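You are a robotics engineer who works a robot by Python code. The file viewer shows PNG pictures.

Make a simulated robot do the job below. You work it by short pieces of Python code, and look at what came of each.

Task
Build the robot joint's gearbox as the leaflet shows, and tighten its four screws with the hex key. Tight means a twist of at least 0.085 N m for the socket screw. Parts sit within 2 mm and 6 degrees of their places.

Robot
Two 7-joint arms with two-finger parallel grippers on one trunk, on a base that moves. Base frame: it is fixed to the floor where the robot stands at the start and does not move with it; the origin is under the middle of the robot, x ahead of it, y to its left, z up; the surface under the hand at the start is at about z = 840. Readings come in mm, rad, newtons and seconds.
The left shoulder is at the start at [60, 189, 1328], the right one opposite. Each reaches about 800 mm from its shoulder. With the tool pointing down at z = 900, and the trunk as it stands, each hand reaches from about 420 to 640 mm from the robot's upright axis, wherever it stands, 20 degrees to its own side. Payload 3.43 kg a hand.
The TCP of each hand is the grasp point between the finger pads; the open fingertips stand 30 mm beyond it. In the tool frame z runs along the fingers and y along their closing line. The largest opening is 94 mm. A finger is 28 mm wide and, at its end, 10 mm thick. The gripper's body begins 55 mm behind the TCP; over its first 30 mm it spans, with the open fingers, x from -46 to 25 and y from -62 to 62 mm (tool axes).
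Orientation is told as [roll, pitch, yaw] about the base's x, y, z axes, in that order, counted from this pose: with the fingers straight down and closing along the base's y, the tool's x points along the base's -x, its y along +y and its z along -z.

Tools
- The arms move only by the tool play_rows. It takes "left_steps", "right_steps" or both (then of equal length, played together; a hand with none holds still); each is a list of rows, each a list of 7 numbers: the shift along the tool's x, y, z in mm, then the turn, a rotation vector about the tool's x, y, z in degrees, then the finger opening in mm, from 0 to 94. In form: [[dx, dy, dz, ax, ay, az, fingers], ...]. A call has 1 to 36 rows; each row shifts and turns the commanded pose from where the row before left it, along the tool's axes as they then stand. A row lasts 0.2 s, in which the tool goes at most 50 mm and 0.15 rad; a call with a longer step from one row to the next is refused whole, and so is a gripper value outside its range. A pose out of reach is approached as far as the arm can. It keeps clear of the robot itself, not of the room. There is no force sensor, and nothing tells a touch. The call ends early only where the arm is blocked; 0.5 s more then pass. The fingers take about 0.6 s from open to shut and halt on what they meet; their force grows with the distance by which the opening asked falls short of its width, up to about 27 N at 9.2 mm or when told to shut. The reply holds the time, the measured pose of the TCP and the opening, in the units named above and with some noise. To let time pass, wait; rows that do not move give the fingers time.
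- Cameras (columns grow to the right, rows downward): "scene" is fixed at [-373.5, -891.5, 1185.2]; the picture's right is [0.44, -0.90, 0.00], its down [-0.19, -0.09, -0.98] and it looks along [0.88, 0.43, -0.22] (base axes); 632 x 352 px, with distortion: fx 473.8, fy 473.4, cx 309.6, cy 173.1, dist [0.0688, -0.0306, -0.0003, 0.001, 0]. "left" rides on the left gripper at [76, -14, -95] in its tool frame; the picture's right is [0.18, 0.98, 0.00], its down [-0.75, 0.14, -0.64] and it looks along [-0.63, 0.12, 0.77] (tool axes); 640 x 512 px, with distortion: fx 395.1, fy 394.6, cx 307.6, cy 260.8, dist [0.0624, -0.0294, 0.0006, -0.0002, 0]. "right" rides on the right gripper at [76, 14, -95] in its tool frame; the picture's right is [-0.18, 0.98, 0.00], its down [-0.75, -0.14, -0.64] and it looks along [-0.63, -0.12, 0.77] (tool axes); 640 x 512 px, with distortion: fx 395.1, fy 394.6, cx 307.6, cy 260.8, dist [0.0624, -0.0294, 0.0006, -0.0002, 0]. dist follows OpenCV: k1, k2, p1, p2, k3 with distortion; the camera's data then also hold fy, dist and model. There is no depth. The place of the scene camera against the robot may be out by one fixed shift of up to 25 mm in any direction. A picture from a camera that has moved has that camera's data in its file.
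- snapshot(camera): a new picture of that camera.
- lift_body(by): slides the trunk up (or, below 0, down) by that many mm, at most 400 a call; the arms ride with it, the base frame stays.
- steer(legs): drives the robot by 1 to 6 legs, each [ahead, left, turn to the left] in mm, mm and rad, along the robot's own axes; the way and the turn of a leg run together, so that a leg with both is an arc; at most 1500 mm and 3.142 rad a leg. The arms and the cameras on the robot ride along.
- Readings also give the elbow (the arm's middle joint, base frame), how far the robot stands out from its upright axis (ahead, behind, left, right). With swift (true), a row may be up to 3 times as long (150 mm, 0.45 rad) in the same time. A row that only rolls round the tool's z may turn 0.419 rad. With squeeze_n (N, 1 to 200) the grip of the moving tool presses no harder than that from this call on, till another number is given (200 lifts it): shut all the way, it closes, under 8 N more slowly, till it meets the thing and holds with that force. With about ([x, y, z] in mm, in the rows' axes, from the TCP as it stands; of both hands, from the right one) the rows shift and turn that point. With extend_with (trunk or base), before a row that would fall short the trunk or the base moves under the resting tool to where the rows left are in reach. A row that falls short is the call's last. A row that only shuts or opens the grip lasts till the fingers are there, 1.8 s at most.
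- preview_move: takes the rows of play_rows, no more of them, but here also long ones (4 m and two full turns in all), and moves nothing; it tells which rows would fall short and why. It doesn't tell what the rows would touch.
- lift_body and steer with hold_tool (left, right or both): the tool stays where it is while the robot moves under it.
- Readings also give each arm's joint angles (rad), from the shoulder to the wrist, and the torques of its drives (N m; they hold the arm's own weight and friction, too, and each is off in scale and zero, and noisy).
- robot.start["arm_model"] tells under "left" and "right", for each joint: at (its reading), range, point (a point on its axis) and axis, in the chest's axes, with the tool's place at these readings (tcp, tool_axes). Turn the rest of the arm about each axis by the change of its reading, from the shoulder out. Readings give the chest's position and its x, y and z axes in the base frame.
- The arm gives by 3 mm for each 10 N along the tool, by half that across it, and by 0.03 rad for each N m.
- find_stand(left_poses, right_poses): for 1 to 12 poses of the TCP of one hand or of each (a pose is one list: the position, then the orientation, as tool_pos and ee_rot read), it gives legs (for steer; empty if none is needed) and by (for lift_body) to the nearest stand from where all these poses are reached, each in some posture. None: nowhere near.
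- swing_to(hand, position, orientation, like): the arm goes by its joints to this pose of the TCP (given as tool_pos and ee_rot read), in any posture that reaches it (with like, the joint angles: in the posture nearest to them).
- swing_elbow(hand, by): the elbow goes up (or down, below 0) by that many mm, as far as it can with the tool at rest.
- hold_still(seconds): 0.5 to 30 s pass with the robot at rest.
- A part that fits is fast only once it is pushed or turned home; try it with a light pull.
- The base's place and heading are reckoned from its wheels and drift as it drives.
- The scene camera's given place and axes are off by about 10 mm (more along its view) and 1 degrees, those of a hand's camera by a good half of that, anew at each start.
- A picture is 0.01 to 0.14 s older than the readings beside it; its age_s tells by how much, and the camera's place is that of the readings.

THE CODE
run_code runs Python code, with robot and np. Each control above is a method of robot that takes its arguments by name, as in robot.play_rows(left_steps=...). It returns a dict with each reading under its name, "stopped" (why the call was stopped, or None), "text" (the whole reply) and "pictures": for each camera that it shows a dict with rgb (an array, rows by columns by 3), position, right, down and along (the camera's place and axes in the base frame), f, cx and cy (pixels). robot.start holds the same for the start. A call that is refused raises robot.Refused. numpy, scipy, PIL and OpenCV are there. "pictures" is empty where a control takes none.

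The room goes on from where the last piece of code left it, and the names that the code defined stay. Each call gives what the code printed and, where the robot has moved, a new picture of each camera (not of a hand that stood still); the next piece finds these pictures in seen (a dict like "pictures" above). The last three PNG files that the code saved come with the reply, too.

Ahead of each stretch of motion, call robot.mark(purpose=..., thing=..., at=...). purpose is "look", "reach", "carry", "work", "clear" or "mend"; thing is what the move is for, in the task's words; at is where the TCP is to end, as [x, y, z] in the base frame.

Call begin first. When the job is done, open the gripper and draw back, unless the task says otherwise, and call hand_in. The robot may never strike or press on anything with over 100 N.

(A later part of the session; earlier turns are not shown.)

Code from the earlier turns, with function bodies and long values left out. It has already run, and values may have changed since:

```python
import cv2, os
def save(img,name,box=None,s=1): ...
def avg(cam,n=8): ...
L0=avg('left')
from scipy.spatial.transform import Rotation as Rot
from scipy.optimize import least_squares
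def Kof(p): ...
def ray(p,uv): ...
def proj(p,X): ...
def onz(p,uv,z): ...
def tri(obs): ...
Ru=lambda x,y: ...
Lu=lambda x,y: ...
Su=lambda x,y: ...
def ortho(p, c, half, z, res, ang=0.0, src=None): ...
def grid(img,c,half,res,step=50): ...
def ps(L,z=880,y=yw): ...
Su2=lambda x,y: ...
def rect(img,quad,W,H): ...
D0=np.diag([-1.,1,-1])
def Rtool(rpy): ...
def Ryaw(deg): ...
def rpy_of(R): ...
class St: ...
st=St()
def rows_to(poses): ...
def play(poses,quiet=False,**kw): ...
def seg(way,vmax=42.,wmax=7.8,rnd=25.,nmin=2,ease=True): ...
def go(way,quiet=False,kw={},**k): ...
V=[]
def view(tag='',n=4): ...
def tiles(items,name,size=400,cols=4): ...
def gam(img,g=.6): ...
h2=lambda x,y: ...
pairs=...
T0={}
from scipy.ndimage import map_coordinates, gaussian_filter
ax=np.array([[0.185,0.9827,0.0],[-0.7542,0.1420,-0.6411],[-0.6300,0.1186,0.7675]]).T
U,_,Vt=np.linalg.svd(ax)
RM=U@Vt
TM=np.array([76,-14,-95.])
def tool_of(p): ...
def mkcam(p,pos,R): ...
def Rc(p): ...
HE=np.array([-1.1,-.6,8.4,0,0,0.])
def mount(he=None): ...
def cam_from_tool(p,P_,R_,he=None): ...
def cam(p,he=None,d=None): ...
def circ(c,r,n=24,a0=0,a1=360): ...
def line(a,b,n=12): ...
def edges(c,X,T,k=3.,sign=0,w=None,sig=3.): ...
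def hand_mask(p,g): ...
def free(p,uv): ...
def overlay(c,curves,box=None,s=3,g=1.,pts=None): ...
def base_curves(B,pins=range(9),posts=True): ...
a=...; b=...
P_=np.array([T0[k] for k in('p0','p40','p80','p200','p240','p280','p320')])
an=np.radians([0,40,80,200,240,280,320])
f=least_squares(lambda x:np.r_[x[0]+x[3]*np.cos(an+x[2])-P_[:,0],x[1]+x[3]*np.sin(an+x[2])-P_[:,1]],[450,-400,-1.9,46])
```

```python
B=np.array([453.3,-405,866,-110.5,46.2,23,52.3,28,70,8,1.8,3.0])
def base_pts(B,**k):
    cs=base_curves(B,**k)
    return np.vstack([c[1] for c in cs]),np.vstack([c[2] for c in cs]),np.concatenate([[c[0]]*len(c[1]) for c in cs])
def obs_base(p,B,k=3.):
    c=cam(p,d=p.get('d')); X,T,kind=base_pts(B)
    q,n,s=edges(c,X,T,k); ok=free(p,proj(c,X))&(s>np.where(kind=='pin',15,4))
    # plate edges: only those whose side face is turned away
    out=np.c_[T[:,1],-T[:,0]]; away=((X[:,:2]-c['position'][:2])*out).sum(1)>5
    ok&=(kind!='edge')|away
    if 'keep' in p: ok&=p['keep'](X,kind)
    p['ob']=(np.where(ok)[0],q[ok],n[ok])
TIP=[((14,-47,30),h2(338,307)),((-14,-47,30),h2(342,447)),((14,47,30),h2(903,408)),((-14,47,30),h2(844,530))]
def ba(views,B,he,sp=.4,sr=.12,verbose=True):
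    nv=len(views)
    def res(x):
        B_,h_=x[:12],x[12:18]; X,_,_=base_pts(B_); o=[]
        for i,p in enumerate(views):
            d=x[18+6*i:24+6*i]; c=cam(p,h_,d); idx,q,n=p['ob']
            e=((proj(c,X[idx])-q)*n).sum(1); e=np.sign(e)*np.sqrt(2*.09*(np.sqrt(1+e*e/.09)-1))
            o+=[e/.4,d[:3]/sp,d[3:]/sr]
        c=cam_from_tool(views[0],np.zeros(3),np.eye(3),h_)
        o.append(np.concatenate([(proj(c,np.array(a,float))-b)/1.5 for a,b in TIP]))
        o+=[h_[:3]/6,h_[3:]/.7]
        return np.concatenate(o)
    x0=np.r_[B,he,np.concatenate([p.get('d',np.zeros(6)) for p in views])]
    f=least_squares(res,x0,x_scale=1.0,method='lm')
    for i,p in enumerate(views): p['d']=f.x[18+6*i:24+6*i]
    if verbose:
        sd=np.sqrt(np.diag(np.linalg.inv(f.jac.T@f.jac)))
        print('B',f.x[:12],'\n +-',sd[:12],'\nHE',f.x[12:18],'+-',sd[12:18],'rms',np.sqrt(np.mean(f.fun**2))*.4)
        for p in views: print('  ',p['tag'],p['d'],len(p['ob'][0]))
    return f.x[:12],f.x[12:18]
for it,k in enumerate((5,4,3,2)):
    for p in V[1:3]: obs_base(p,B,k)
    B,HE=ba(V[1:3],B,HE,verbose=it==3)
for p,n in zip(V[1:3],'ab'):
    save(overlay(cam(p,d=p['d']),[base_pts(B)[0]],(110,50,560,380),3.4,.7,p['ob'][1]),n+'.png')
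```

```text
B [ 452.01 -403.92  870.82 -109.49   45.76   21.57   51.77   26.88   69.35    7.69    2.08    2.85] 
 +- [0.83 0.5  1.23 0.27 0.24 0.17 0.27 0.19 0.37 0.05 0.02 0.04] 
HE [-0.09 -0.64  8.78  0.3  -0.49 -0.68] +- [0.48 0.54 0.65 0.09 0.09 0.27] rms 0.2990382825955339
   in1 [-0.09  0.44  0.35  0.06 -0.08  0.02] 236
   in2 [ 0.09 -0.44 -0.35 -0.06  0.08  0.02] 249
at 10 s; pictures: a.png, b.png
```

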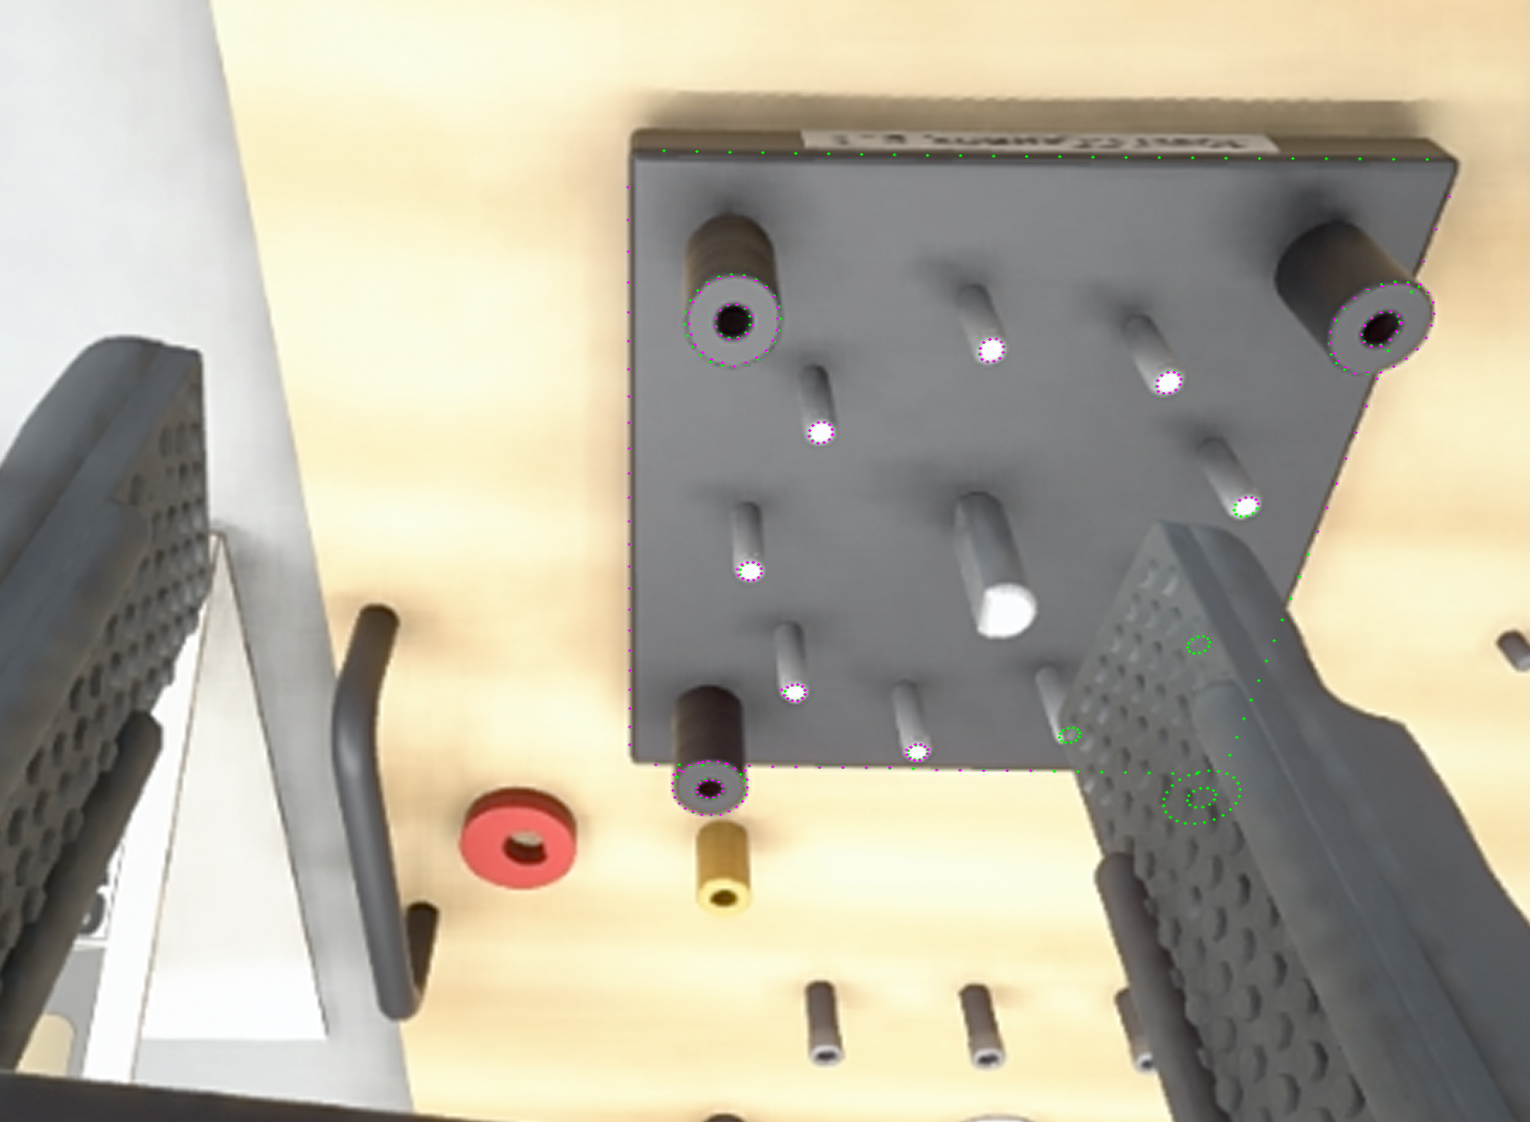

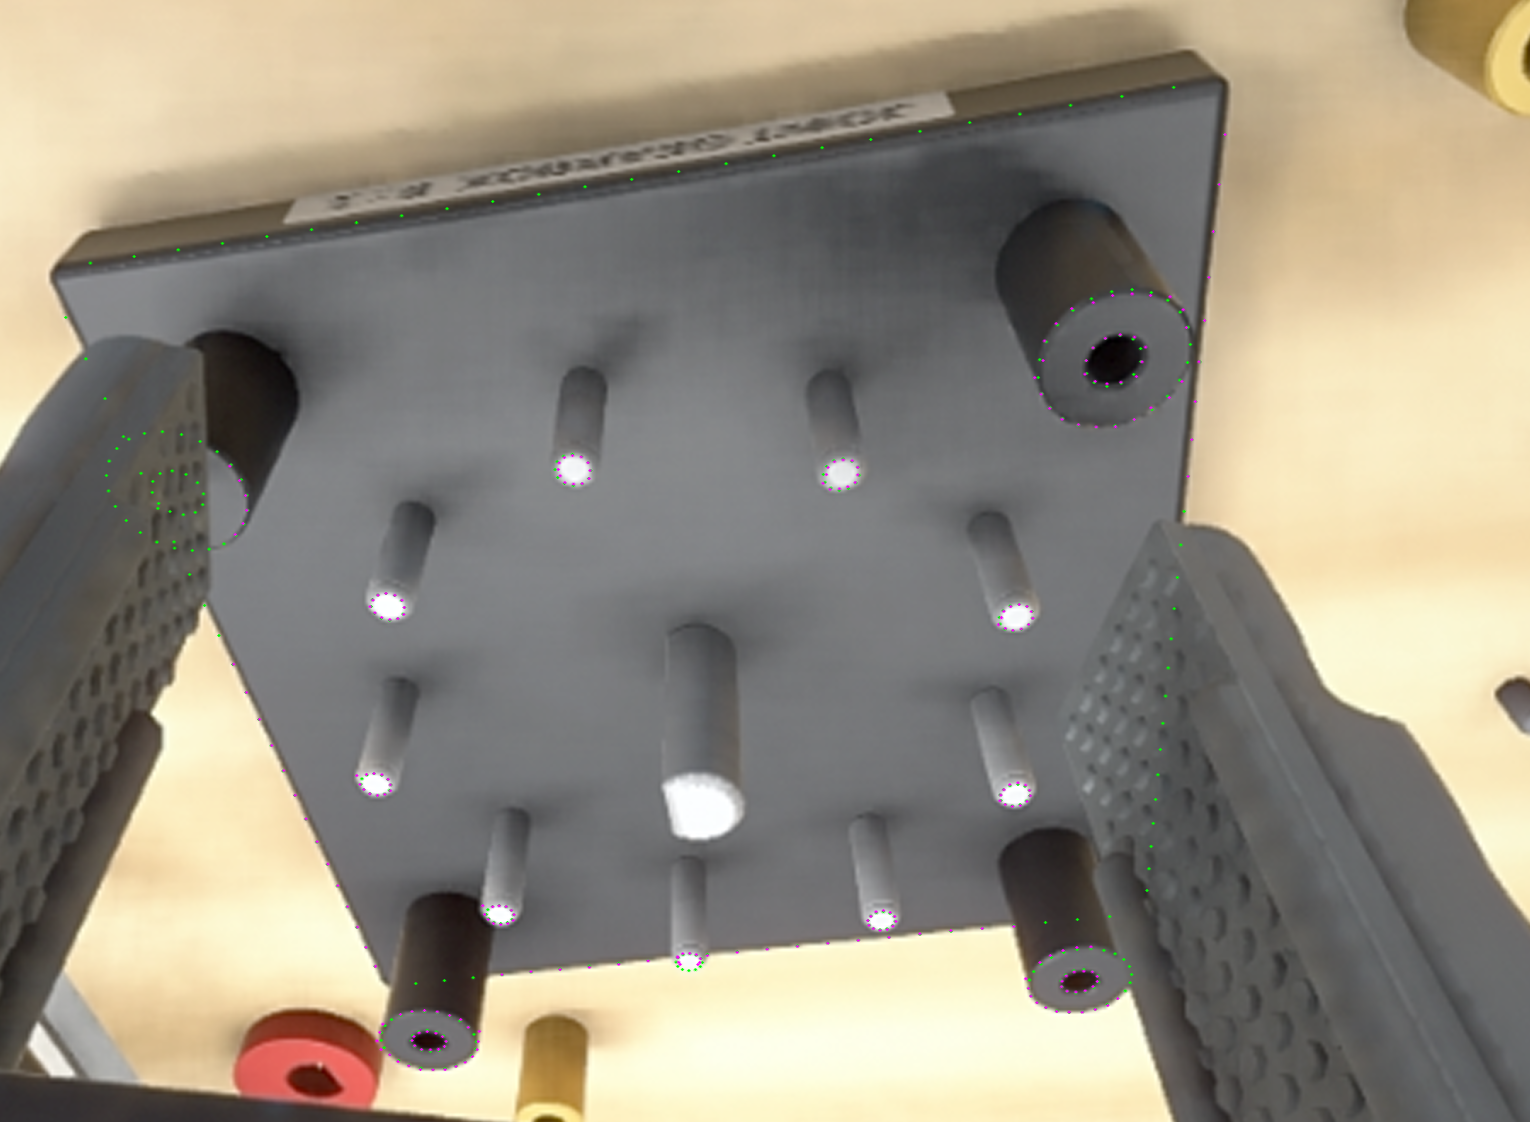

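```python
def C(p): return cam(p,d=p.get('d'))
def robust(e,s=.3): return np.sign(e)*np.sqrt(2*s*s*(np.sqrt(1+e*e/s/s)-1))
def fit(model,x0,views,prior=None,ks=(5,3,2),thr=5,usemask=True,cams=None,verbose=False):
    """model(x,c)-> list of (X,T); prior: sd per parameter (about x0)"""
    x0=np.array(x0,float); x=x0.copy(); cams=cams or [C(p) for p in views]
    prior=np.full(len(x0),50.) if prior is None else np.array(prior,float)
    def pts(x,c):
        m=model(x,c); return np.vstack([a[0] for a in m]),np.vstack([a[1] for a in m])
    for k in ks:
        ob=[]
        for p,c in zip(views,cams):
            X,T=pts(x,c); q,n,s=edges(c,X,T,k); ok=s>thr
            if usemask: ok&=free(p,proj(c,X))
            ob.append((ok,q[ok],n[ok]))
        def res(x): return np.concatenate([robust(((proj(c,pts(x,c)[0][ok])-q)*n).sum(1))/.4 for c,(ok,q,n) in zip(cams,ob)]+[(x-x0)/prior])
        f=least_squares(res,x,method='lm'); x=f.x
    fit.sd=np.sqrt(np.diag(np.linalg.inv(f.jac.T@f.jac))); fit.rms=np.sqrt(np.mean(f.fun[:-len(x)]**2))*.4
    fit.ob=ob; fit.pts=[pts(x,c)[0] for c in cams]; fit.cams=cams
    if verbose: print('fit',x,'+-',fit.sd,'rms %.2f'%fit.rms,[int(o[0].sum()) for o in ob])
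    return x
def fitshow(name=None,size=500,g=.8,margin=10,cols=3):
    ims=[]
    for c,X,o in zip(fit.cams,fit.pts,fit.ob):
        uv=proj(c,X); m=(uv.max(0)+uv.min(0))/2; h=(uv.max(0)-uv.min(0)).max()/2+margin
        ims.append(cv2.resize(overlay(c,[X],(m[0]-h,m[1]-h,m[0]+h,m[1]+h),size/2/h,g,o[1]),(size,size)))
    if name: sheet(ims,name,cols)
    return ims
def sheet(ims,name,cols=3):
    ims=list(ims); cols=min(cols,len(ims))
    while len(ims)%cols: ims.append(np.zeros_like(ims[0]))
    save(np.vstack([np.hstack(ims[i:i+cols]) for i in range(0,len(ims),cols)]),name)
def azim(c,q): return np.degrees(np.arctan2(c['position'][1]-q[1],c['position'][0]-q[0]))
def cyl(c,x,y,zb,zt,r,ch=0.,rin=None,sides=True,bottom=True,top=True):
    a=azim(c,(x,y)); D=np.hypot(c['position'][0]-x,c['position'][1]-y); al=np.degrees(np.arccos(min(r/D,1)))
    o=[]
    if top: o.append(circ((x,y,zt),r-ch,32))
    if rin: o.append(circ((x,y,zt),rin,20))
    if bottom: o.append(circ((x,y,zb),r,14,a-al*.9,a+al*.9))
    if sides:
        for s in(-1,1):
            t=np.radians(a+s*al); q=np.array([x+r*np.cos(t),y+r*np.sin(t)])
            o.append(line((*q,zb+1.5),(*q,zt-1.5),8))
    return o
m=lambda x,c:cyl(c,x[0],x[1],x[2],x[3],x[4],x[5],x[6])
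q,_=tri([(C(V[1]),h2(1205,202)),(C(V[2]),h2(1138,125))]);print(q)
x=fit(m,[q[0],q[1],q[2]-19,q[2],6.5,.3,3.2],V[1:3],verbose=True); ims=fitshow()
q,_=tri([(C(V[1]),h2(812,458)),(C(V[2]),h2(634,575))]);print('shaft',q)
m2=lambda x,c:cyl(c,x[0],x[1],x[2],x[3],x[4],top=False)
for i in (6,7):
    t=np.radians(B[3]+40*i); fit(m2,[B[0]+B[4]*np.cos(t),B[1]+B[4]*np.sin(t),B[2],B[2]+B[5],2.5],V[1:3],prior=[9,9,9,.01,9],ks=(2,2),thr=3,verbose=True); ims+=fitshow()
sheet(ims,'a.png')
```

```text
[ 419.1  -287.42  878.86]
fit [ 420.64 -286.77  855.73  876.75    6.91    0.33    3.36] +- [0.14 0.12 0.31 0.27 0.03 0.04 0.03] rms 0.30 [82, 82]
shaft [ 452.04 -403.3   903.92]
fit [ 422.55 -369.03  870.91  892.39    2.92] +- [0.12 0.04 0.29 0.01 0.04] rms 0.32 [29, 26]
fit [ 407.04 -396.35  871.21  892.39    2.95] +- [0.08 0.05 0.24 0.01 0.04] rms 0.29 [28, 28]
at 10 s; pictures: a.png
```

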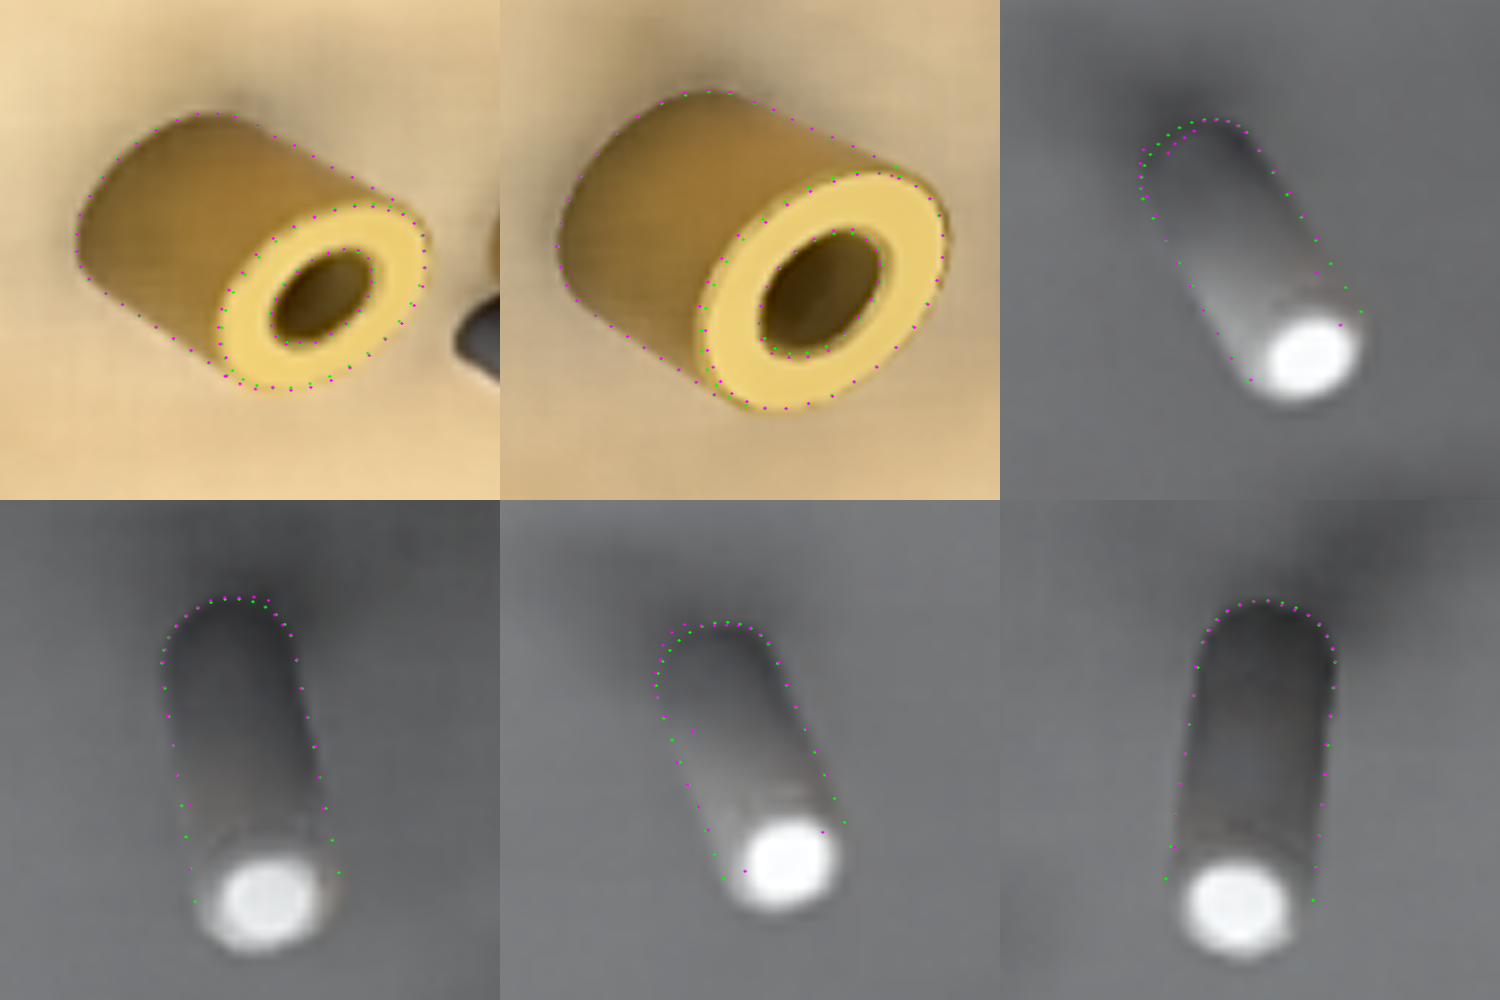

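```python
ct=cam_from_tool(V[2],np.zeros(3),np.eye(3))
for k,uv in dict(Ltip=(338,307),Ltipout=(275,302),Lstep0=(215,380),Lstep1=(165,386),Lup=(60,505),Rtip=(903,408),Rtipout=(945,413),Rstep0=(1000,507),Rstep1=(1048,527),Rup=(1100,612)).items():
    d=ray(ct,h2(*uv)); o=ct['position']
    print(k,[o+d*(xx-o[0])/d[0] for xx in (14,10)])
print([proj(ct,np.array(a,float))-b for a,b in TIP])
c=(590,-250);h=(290,380)
L0['mask']=V[2]['mask']
save(grid(ortho(cam(L0),c,h,857,.55),c,h,.55),'a.png')
save(grid(ortho(C(V[1]),c,h,857,.55),c,h,.55),'b.png')
```

```text
Ltip [array([ 14.  , -46.76,  29.09]), array([ 10.  , -48.84,  36.54])]
Ltipout [array([ 14.  , -55.34,  26.94]), array([ 10.  , -57.97,  34.25])]
Lstep0 [array([ 14.  , -55.36,   3.88]), array([ 10.  , -57.99,   9.7 ])]
Lstep1 [array([ 14.  , -60.03,   0.72]), array([ 10.  , -62.96,   6.34])]
Lup [array([ 14.  , -60.21, -22.85]), array([ 10.  , -63.15, -18.76])]
Rtip [array([14.  , 46.79, 30.  ]), array([10.  , 50.76, 37.51])]
Rtipout [array([14.  , 54.62, 30.84]), array([10.  , 59.1 , 38.41])]
Rstep0 [array([14.  , 54.75,  5.31]), array([10.  , 59.23, 11.23])]
Rstep1 [array([14.  , 60.92,  2.26]), array([10.  , 65.81,  7.97])]
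Rup [array([ 14.  ,  60.56, -14.56]), array([10.  , 65.42, -9.93])]
[array([ 0.  , -1.44]), array([0.39, 1.18]), array([0.6 , 0.11]), array([-1.36, -0.01])]
at 10 s; pictures: a.png, b.png
```

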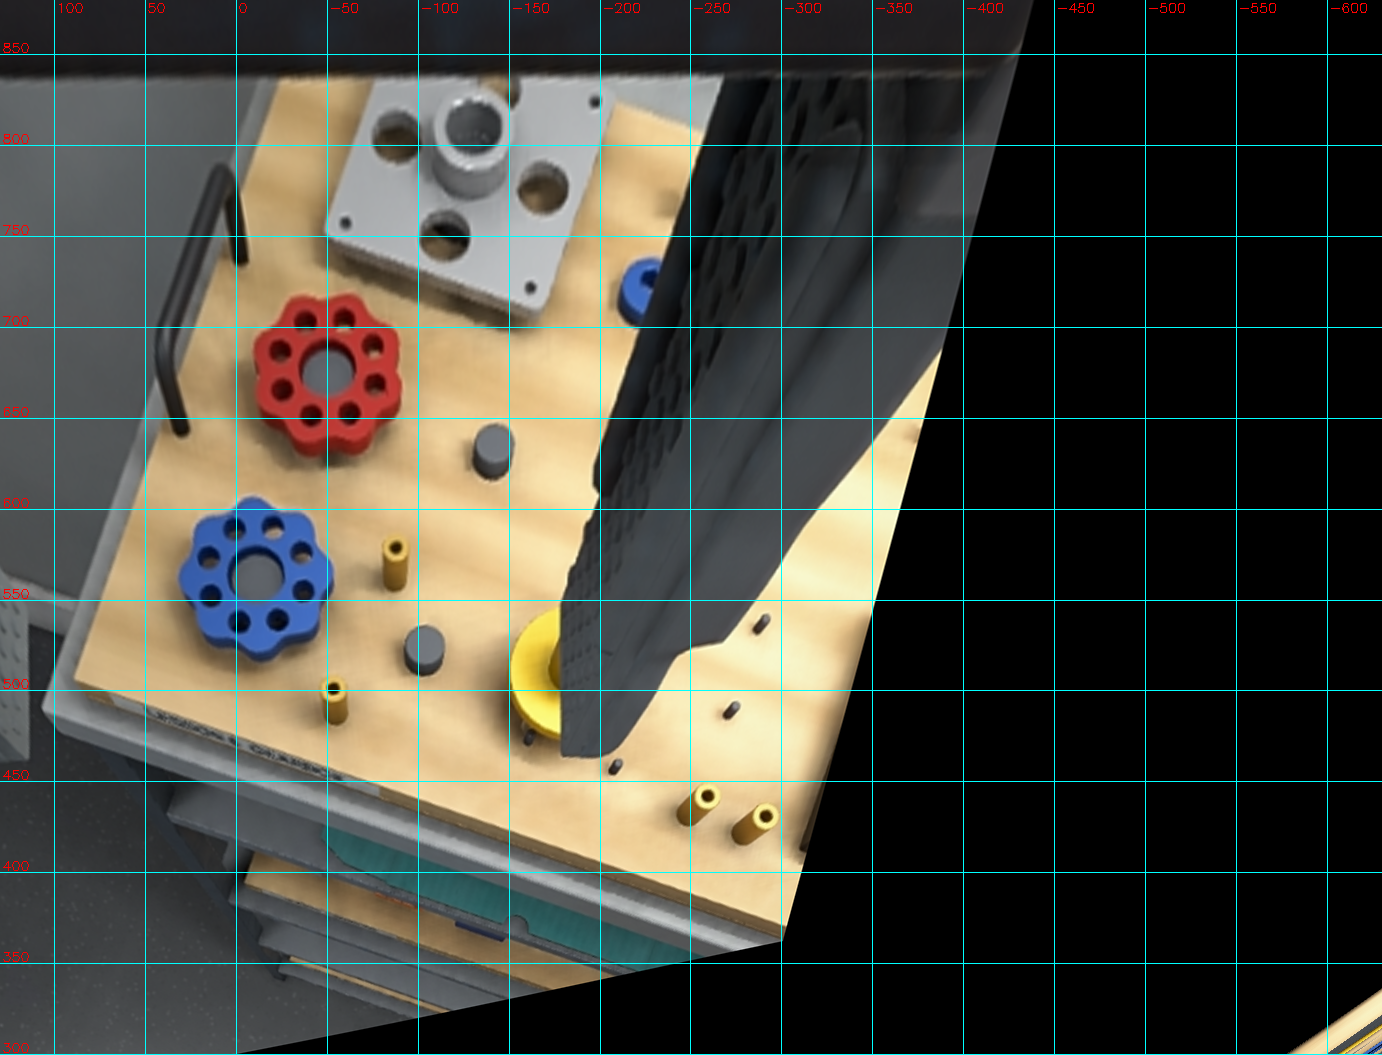

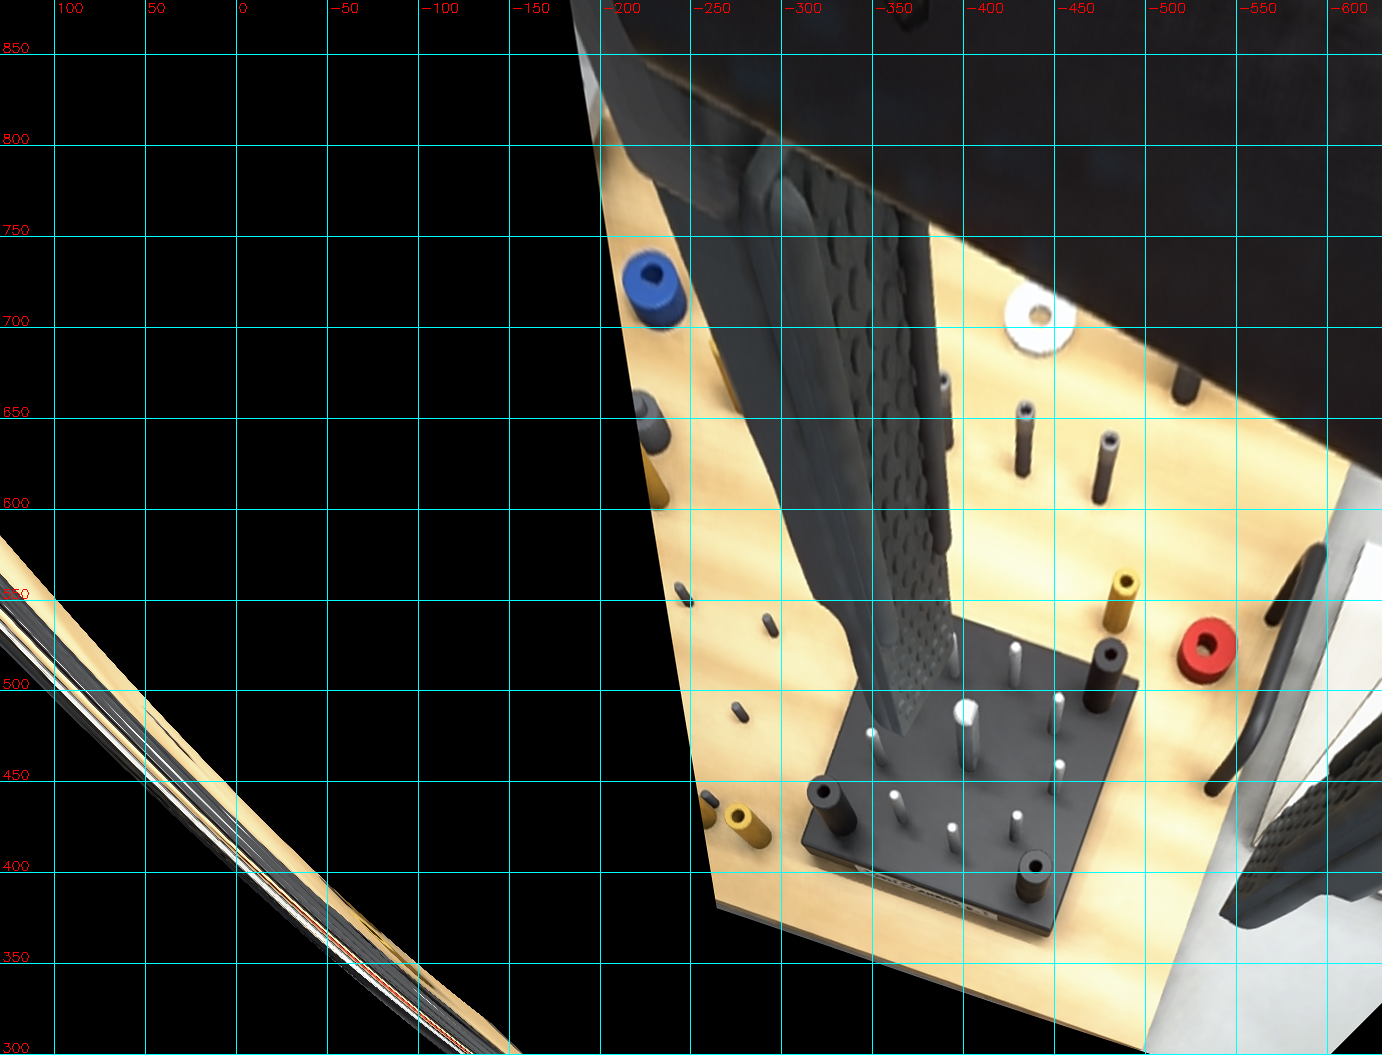

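```python
robot.mark(purpose='reach',thing='roller 1',at=[420.6,-286.8,895])
r=go([((418,-320,945),Ryaw(-65),50),((420.6,-286.8,925),Ryaw(-75),32)])
p=view('rA_hover')
def tp(p):
    P_,R_=tool_of(p); return P_,np.degrees(rpy_of(R_))
for q in V: print(q['tag'],tp(q)[0]-q['cmd'][0],tp(q)[1]-np.degrees(rpy_of(q['cmd'][1])),'reading-cam',np.array(q['r']['left_tool_pos'])-tp(q)[0])
print(robot.snapshot(camera='right')['pictures']['right']['position'])
X,_,_=base_pts(B)
save(overlay(cam(p),[X,circ((420.6,-286.8,876.8),6.6)[0]],None,2.2,.8),'a.png')
```

```text
t 12.3 cmd [ 420.6 -286.8  925. ] [  0.   0. -75.] meas [421.0, -287.5, 921.7] [ -0.17  -0.23 -74.77] w 32.1  
stand [-1.19 -1.02  0.09] [-0.03 -0.16  0.04] reading-cam [ 1.19  1.02 -0.09]
in1 [-0.57 -0.11 -1.47] [0.03 0.21 0.2 ] reading-cam [ 1.27 -0.89  1.57]
in2 [-1.4   0.69 -0.15] [ 0.02 -0.04  0.03] reading-cam [ 1.2  -1.69  0.25]
rA_hover [-0.22 -0.77 -3.69] [-0.07 -0.25  0.07] reading-cam [0.62 0.07 0.39]
[-258.8 -344.7 1175.3]
at 12 s; pictures: scene, left, a.png
```

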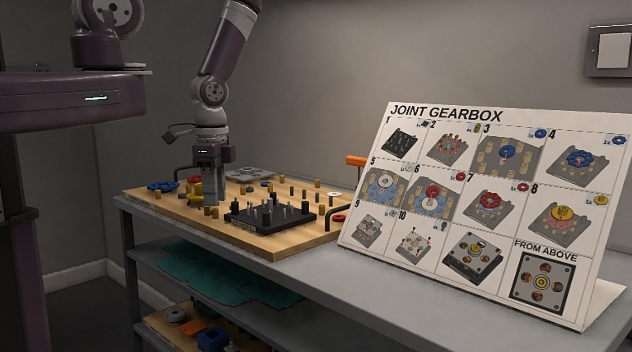

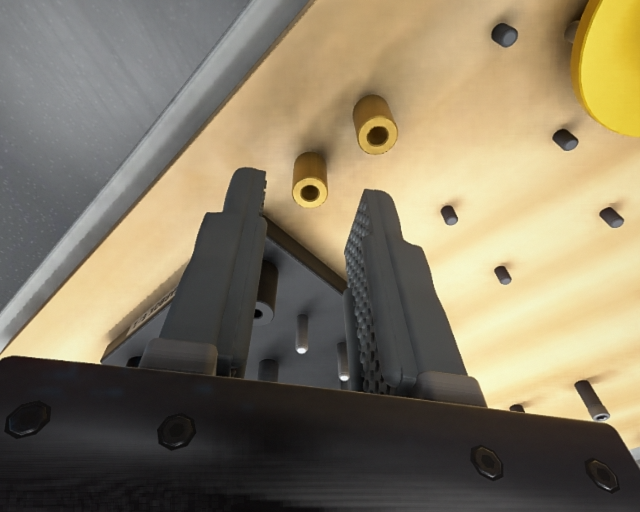

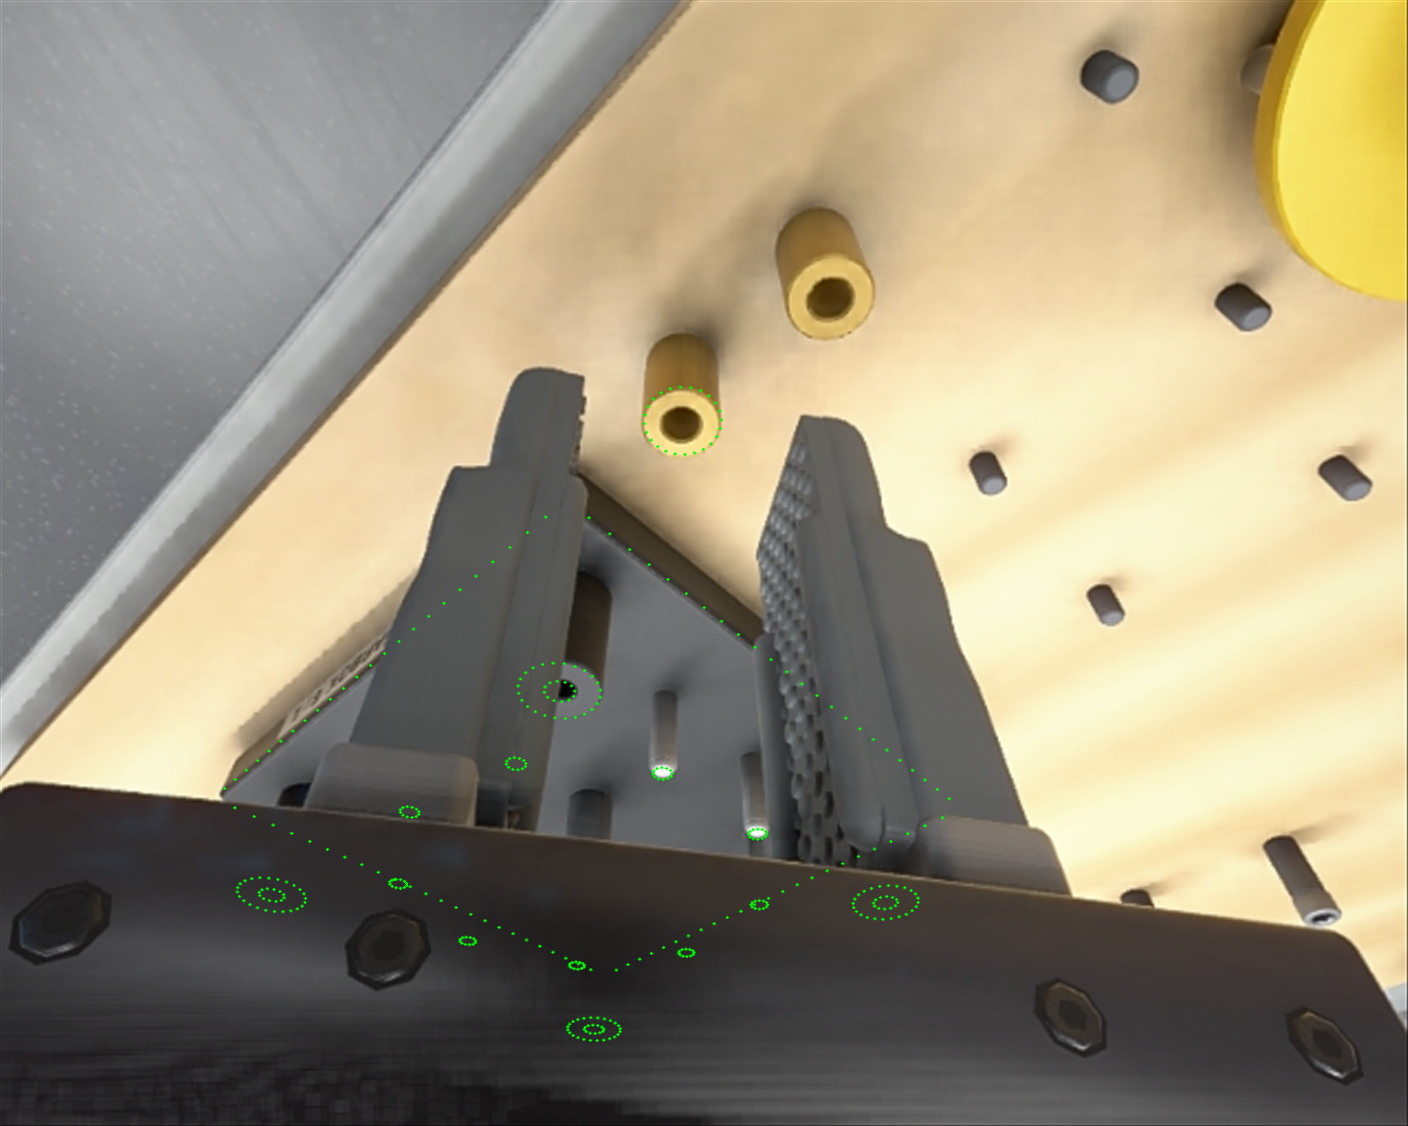

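```python
print(r['text'])
r=robot.hold_still(seconds=0.6); st.r=r
p=view('rA_hover2'); print(tp(p)[0]-p['cmd'][0],tp(p)[1],r['left_tool_pos'],r['chest position'],r['left_joint angles'])
print(robot.snapshot(camera='right')['pictures']['right']['position'])
```

```text
clock: 12.3
left_tool_pos: [421.0, -287.5, 921.7]
left_ee_rot: [-0.003, -0.004, -1.305]
left_gripper_width: 32.1
left_joint angles: [1.005, 0.67, 0.745, 2.175, -0.007, -0.45, -0.717]
left_joint torques: [0.15, -8.77, -3.74, 0.84, -0.02, 0.17, 0.23]
left_elbow: [491.7, -334.7, 1387.4]
right_tool_pos: [-273.4, -421.7, 1082.4]
right_ee_rot: [0.001, 0.003, -1.587]
right_gripper_width: 94.1
right_joint angles: [0.607, 0.25, 0.422, 2.107, 0.0, 0.363, -0.609]
right_joint torques: [-0.32, -10.37, -5.57, -2.66, -0.12, 0.06, 0.17]
right_elbow: [-197.9, -318.8, 1528.6]
left joints allow a turn about the tool's z of: [2.269, -3.665]
trunk travel left (down, up): [-840.0, 150.0]
robot x, y, heading: [86.0, -125.2, -1.592]
stands out: [355.0, 258.0, 485.0, 418.0]
chest position: [88.0, -126.8, 1273.1]
chest axes: [[-0.0176, -0.9998, -0.0007], [0.9998, -0.0176, -0.0002], [0.0002, -0.0007, 1.0]]
[-0.18 -0.94 -3.63] [ -0.03  -0.21 -74.85] [421.0, -287.7, 921.8] [88.1, -126.9, 1273.1] [1.004, 0.67, 0.745, 2.175, -0.005, -0.45, -0.717]
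[-258.7 -344.8 1175.3]
at 13 s; pictures: scene
```

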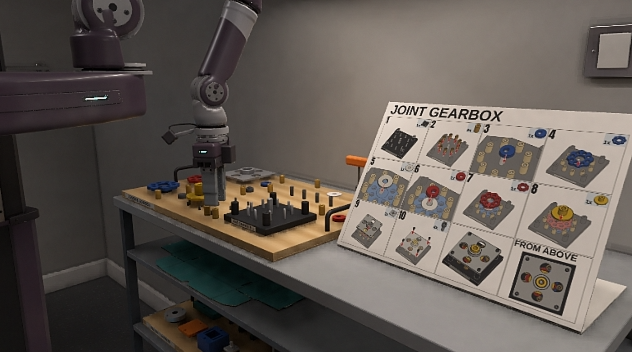

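```python
from scipy.sparse import lil_matrix
RP=np.array([856.,21.,6.93,.33,3.36])   # board z, roller height, r, chamfer, bore r at top
LM={'A':np.array([420.6,-286.8])}
LM['B']=onz(cam(V[-1]),(376.5,135),877)[:2]
def roller_pts(c,xy,RP):
    m=cyl(c,xy[0],xy[1],RP[0],RP[0]+RP[1],RP[2],RP[3],RP[4]); return np.vstack([a[0] for a in m]),np.vstack([a[1] for a in m])
def obs_rollers(p,k):
    c=C(p); p['obr']={}
    for n in p.get('rollers',[]):
        X,T=roller_pts(c,LM[n],RP); q,nn,s=edges(c,X,T,k); ok=(s>5)&free(p,proj(c,X)); p['obr'][n]=(ok,q[ok],nn[ok])
def ba2(views,sp=.3,sr=.08,fixR=False,verbose=True):
    global B,HE,RP
    names=sorted({n for p in views for n in p.get('obr',{})}); g=23+2*len(names)
    def vres(x,i):
        p=views[i]; d=x[g+6*i:g+6*i+6]; c=cam(p,x[12:18],d); idx,q,n=p['ob']
        o=[robust(((proj(c,base_pts(x[:12])[0][idx])-q)*n).sum(1))/.5] if len(idx) else []
        for nm,(ok,q,n) in p.get('obr',{}).items():
            j=23+2*names.index(nm); o.append(robust(((proj(c,roller_pts(c,x[j:j+2],x[18:23])[0][ok])-q)*n).sum(1))/.6)
        return np.concatenate(o+[d[:3]/sp,d[3:]/sr])
    def gres(x):
        c=cam_from_tool(views[0],np.zeros(3),np.eye(3),x[12:18])
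        return np.concatenate([(proj(c,np.array(a,float))-b)/1.5 for a,b in TIP]+[x[12:15]/6,x[15:18]/.7,[(x[4]-46)/(.01 if fixR else 5)]])
    def res(x): return np.concatenate([vres(x,i) for i in range(len(views))]+[gres(x)])
    def jac(x):
        parts=[vres(x,i) for i in range(len(views))]; r0=np.concatenate(parts+[gres(x)]); off=np.r_[0,np.cumsum([len(a) for a in parts])]
        J=np.zeros((len(r0),len(x)))
        for j in range(len(x)):
            y=x.copy(); y[j]+=1e-4
            if j<g: J[:,j]=(res(y)-r0)/1e-4
            else: i=(j-g)//6; J[off[i]:off[i+1],j]=(vres(y,i)-parts[i])/1e-4
        return J
    x0=np.r_[B,HE,RP,np.concatenate([LM[n] for n in names]+[p.get('d',np.zeros(6)) for p in views])]
    f=least_squares(res,x0,jac,method='lm',max_nfev=12,xtol=1e-7,ftol=1e-5); x=f.x
    B,HE,RP=x[:12].copy(),x[12:18].copy(),x[18:23].copy()
    for j,n in enumerate(names): LM[n]=x[23+2*j:25+2*j].copy()
    for i,p in enumerate(views): p['d']=x[g+6*i:g+6*i+6].copy()
    if verbose:
        sd=np.sqrt(np.diag(np.linalg.pinv(f.jac.T@f.jac)))
        print('B',B,'+-',sd[:5],'\nHE',HE,'+-',sd[12:18],'\nRP',RP,'cost',f.cost,len(f.fun),LM)
        for p in views: print('  ',p['tag'],p['d'],len(p['ob'][0]))
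V[1]['rollers']=['A'];V[2]['rollers']=['A'];V[4]['rollers']=['A','B']
CAL=[V[1],V[2],V[4]]
for it,k in enumerate((3,2)):
    for p in CAL: obs_base(p,B,k); obs_rollers(p,k)
    ba2(CAL,verbose=it==1)
```

```text
B [ 452.1  -404.11  870.73 -109.57   45.78   21.46   51.77   26.83   69.33    7.68    2.09    2.87] +- [0.37 0.34 0.66 0.16 0.11] 
HE [ 0.02 -0.66  8.9   0.28 -0.55 -0.62] +- [0.44 0.43 0.63 0.07 0.07 0.17] 
RP [856.25  21.12   6.87   0.36   3.52] cost 149.8666642499189 888 {'A': array([ 420.58, -287.19]), 'B': array([ 431.34, -257.2 ])}
   in1 [-0.09  0.38  0.23  0.08 -0.02 -0.  ] 237
   in2 [ 0.19 -0.5  -0.55 -0.05  0.08 -0.02] 251
   rA_hover2 [-0.09  0.13  0.32 -0.06 -0.02  0.04] 40
at 13 s; pictures: none, as the robot has not moved
```

```python
def act(p):
    P_,R_=tool_of(p); d=p.get('d',np.zeros(6))
    return P_+d[:3],Rot.from_rotvec(d[3:],degrees=True).as_matrix()@R_
def shut(g=0.,**kw): return play([(st.p,st.R,g)],**kw)
tgt=np.r_[LM['A'],895.]
go([(st.p+tgt-act(V[-1])[0],st.R,24)],vmax=15)
p=view('rA_down',2); print('act',tp(p))
shut()
p=view('rA_grip'); print('act',tp(p), st.r['chest position'])
mr=lambda x,c:cyl(c,x[0],x[1],x[2]-RP[1],x[2],RP[2],RP[3],RP[4])
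save(overlay(cam(p),[roller_pts(cam(p),LM['A'],RP)[0]],(220,110,440,330),5,.8),'a.png')
```

```text
t 13.9 cmd [ 420.85 -286.38  898.31] [  0.   0. -75.] meas [421.9, -286.7, 895.9] [ -0.11  -0.06 -74.94] w 24.2  
act (array([ 420.04, -286.93,  897.63]), array([ -0.1 ,  -0.11, -74.87]))
t 14.5 cmd [ 420.85 -286.38  898.31] [  0.   0. -75.] meas [421.7, -287.3, 897.5] [ -0.11  -0.06 -74.94] w 12.6  
act (array([ 420.93, -286.42,  897.57]), array([ -0.07,  -0.07, -74.82])) [88.1, -127.0, 1273.1]
at 15 s; pictures: scene, left, a.png
```

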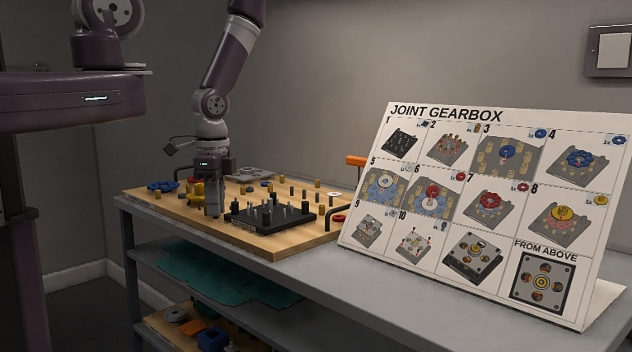

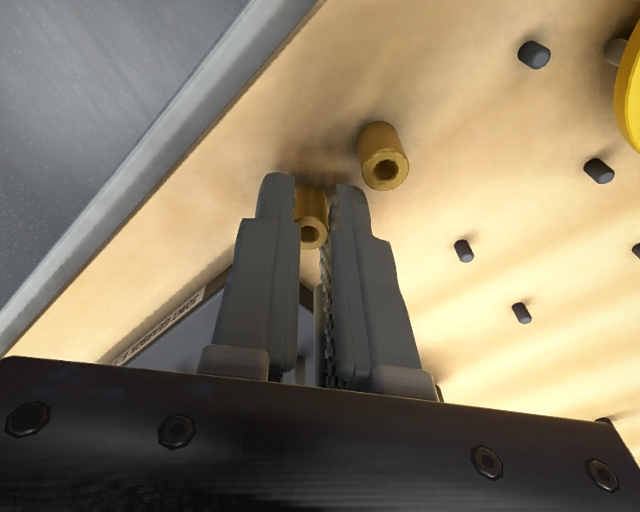

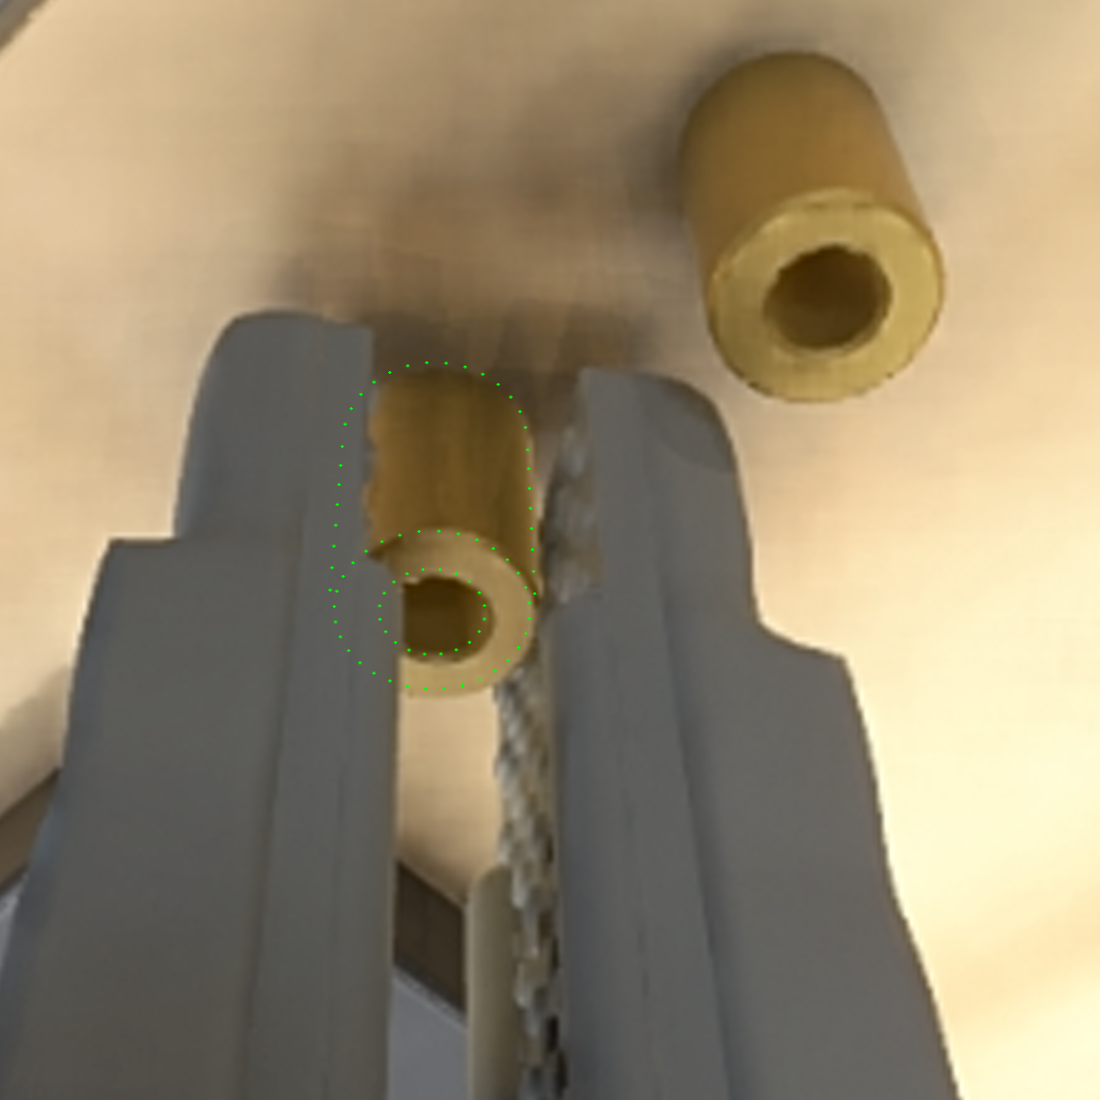

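```python
def camH(p): return cam_from_tool(p,np.zeros(3),D0)
def held_mask(p,right=False):
    g=p['r']['left_gripper_width']; c=cam_from_tool(p,np.zeros(3),np.eye(3)); m=np.zeros((512,640),np.uint8)
    for sgn in ((-1,1) if right else (-1,)):
        for (z0,z1,yi,yo,wd) in ((-40,30.3,-.5,10.5,14.2),(-40,2.5,-2.2,16,15)):
            Bx=np.array([[x,sgn*(g/2+y),z] for x in((-wd,wd) if sgn<0 else (wd-1,wd)) for y in(yi,yo) for z in(z0,z1)])
            cv2.fillConvexPoly(m,cv2.convexHull(np.round(proj(c,Bx)).astype(np.int32)),1)
    cv2.fillPoly(m,[np.array([[0,350],[320,384],[640,416],[640,512],[0,512]],np.int32)],1)
    return cv2.dilate(m,np.ones((3,3),np.uint8))
def held(p):
    q=dict(p); q['mask']=held_mask(p,True); return q
def fit_held_roller(p,x0,zsd=.3,verbose=True):
    return fit(mr,x0,[held(p)],prior=[3,3,zsd],cams=[camH(p)],ks=(4,2.5,2),thr=4,verbose=verbose)
# refine the camera pose of the grip picture on roller B
p=V[-1]
x=fit(mr,np.r_[LM['B'],RP[0]+RP[1]],[p],verbose=True,cams=[cam(p)]); ims=fitshow()
x=fit(mr,np.r_[LM['A'],RP[0]+RP[1]],[V[-2]],verbose=True,cams=[cam(V[-2])]); ims+=fitshow()
print('free z'); fit_held_roller(p,[0,0,-20.2],5)
HR=fit_held_roller(p,[0,0,RP[0]+RP[1]-tp(p)[0][2]]); ims+=fitshow()
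im=p['rgb'].copy(); im[held_mask(p,True)>0]//=2; ims.append(cv2.resize(im[150:300,240:390],(500,500),interpolation=cv2.INTER_NEAREST))
sheet(ims,'a.png',2)
```

```text
fit [ 430.96 -256.33  878.42] +- [0.11 0.1  0.27] rms 0.46 [74]
fit [ 419.77 -287.5   878.9 ] +- [0.1  0.2  0.32] rms 0.42 [78]
free z
fit [  0.19  -0.19 -18.82] +- [0.35 0.11 0.52] rms 0.50 [45]
fit [  0.9    0.02 -19.89] +- [0.18 0.07 0.26] rms 0.50 [46]
at 15 s; pictures: a.png
```

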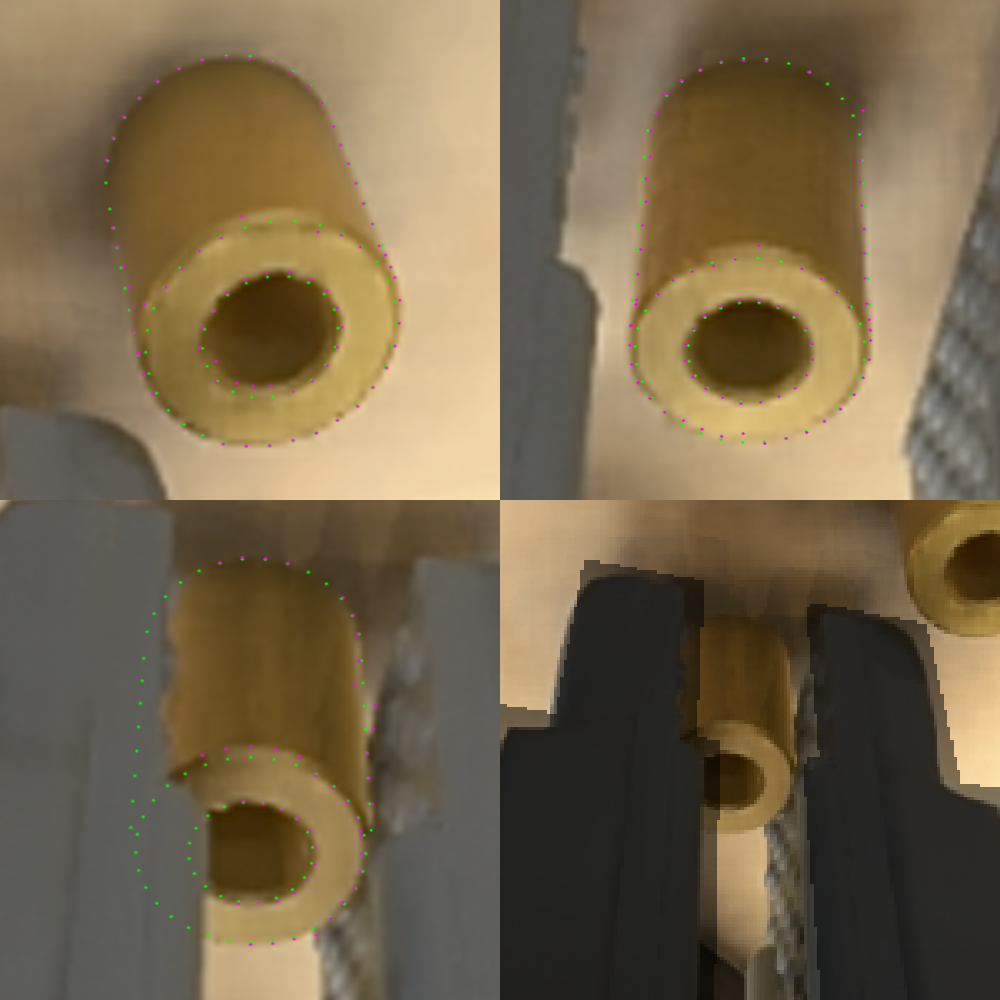

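```python
def pinpos(i,B_=None):
    B_=B if B_ is None else B_
    t=np.radians(B_[3]+40*i); return np.array([B_[0]+B_[4]*np.cos(t),B_[1]+B_[4]*np.sin(t),B_[2]+B_[5]])
def add_mask(p,XH):
    free(p,np.zeros((1,2))); m=np.zeros((512,640),np.uint8)
    cv2.fillConvexPoly(m,cv2.convexHull(np.round(proj(camH(p),XH)).astype(np.int32)),1)
    p['mask']=p['mask']|cv2.dilate(m,np.ones((7,7),np.uint8))
def cylpts(x,y,z0,z1,r): return np.vstack([circ((x,y,z0),r)[0],circ((x,y,z1),r)[0]])
def locate(p,sp=.5,sr=.08,ks=(4,2.5,2),verbose=True):
    p['d']=p.get('d',np.zeros(6)); X=base_pts(B)[0]
    for k in ks:
        obs_base(p,B,k); idx,q,n=p['ob']
        f=least_squares(lambda d:np.r_[robust(((proj(cam(p,d=d),X[idx])-q)*n).sum(1))/.5,d[:3]/sp,d[3:]/sr],p['d'],method='lm'); p['d']=f.x
    if verbose: print('locate',p['tag'],p['d'],'+-',np.sqrt(np.diag(np.linalg.inv(f.jac.T@f.jac)))[:3],'n',len(idx),'rms %.2f'%(np.sqrt(np.mean(f.fun[:-6]**2))*.5))
def H2W(p,xH):
    P_,R_=act(p); return P_+R_@D0@np.array(xH)
pin=pinpos(6)
robot.mark(purpose='carry',thing='roller 1 to its pin',at=[pin[0],pin[1],912])
Rg=Ryaw(-70); off=Rg@D0@np.r_[HR[:2],0]
hov=np.r_[pin[:2]-off[:2],939]
go([(np.r_[st.p[:2],955],st.R,0),(np.r_[hov[:2],955],Rg,0),(hov,Rg,0)],vmax=30,rnd=15)
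p=view('p6_hover'); add_mask(p,cylpts(HR[0],HR[1],HR[2]-21,HR[2],7.5)); locate(p)
h=fit_held_roller(p,HR); ims=fitshow()
print('cmd err',act(p)[0]-st.p,tp(p)[1],'roller bottom - pin top',H2W(p,h-[0,0,RP[1]])-pin)
save(overlay(C(p),[base_pts(B)[0]],(60,0,640,400),2.4,.7,p['ob'][1]),'a.png'); sheet(ims,'b.png')
```

```text
t 16.3 cmd [ 422.09 -368.42  939.  ] [  0.   0. -70.] meas [422.4, -370.0, 938.6] [  0.    -0.17 -69.96] w 12.6  
locate p6_hover [-0.06 -0.83 -0.11  0.06 -0.05  0.02] +- [0.07 0.07 0.1 ] n 162 rms 0.41
fit [  0.89  -0.05 -19.77] +- [0.17 0.06 0.25] rms 0.41 [48]
cmd err [-0.77 -0.54 -0.11] [  0.04  -0.22 -69.98] roller bottom - pin top [-0.72 -0.65  5.82]
at 16 s; pictures: scene, left, a.png, b.png
```

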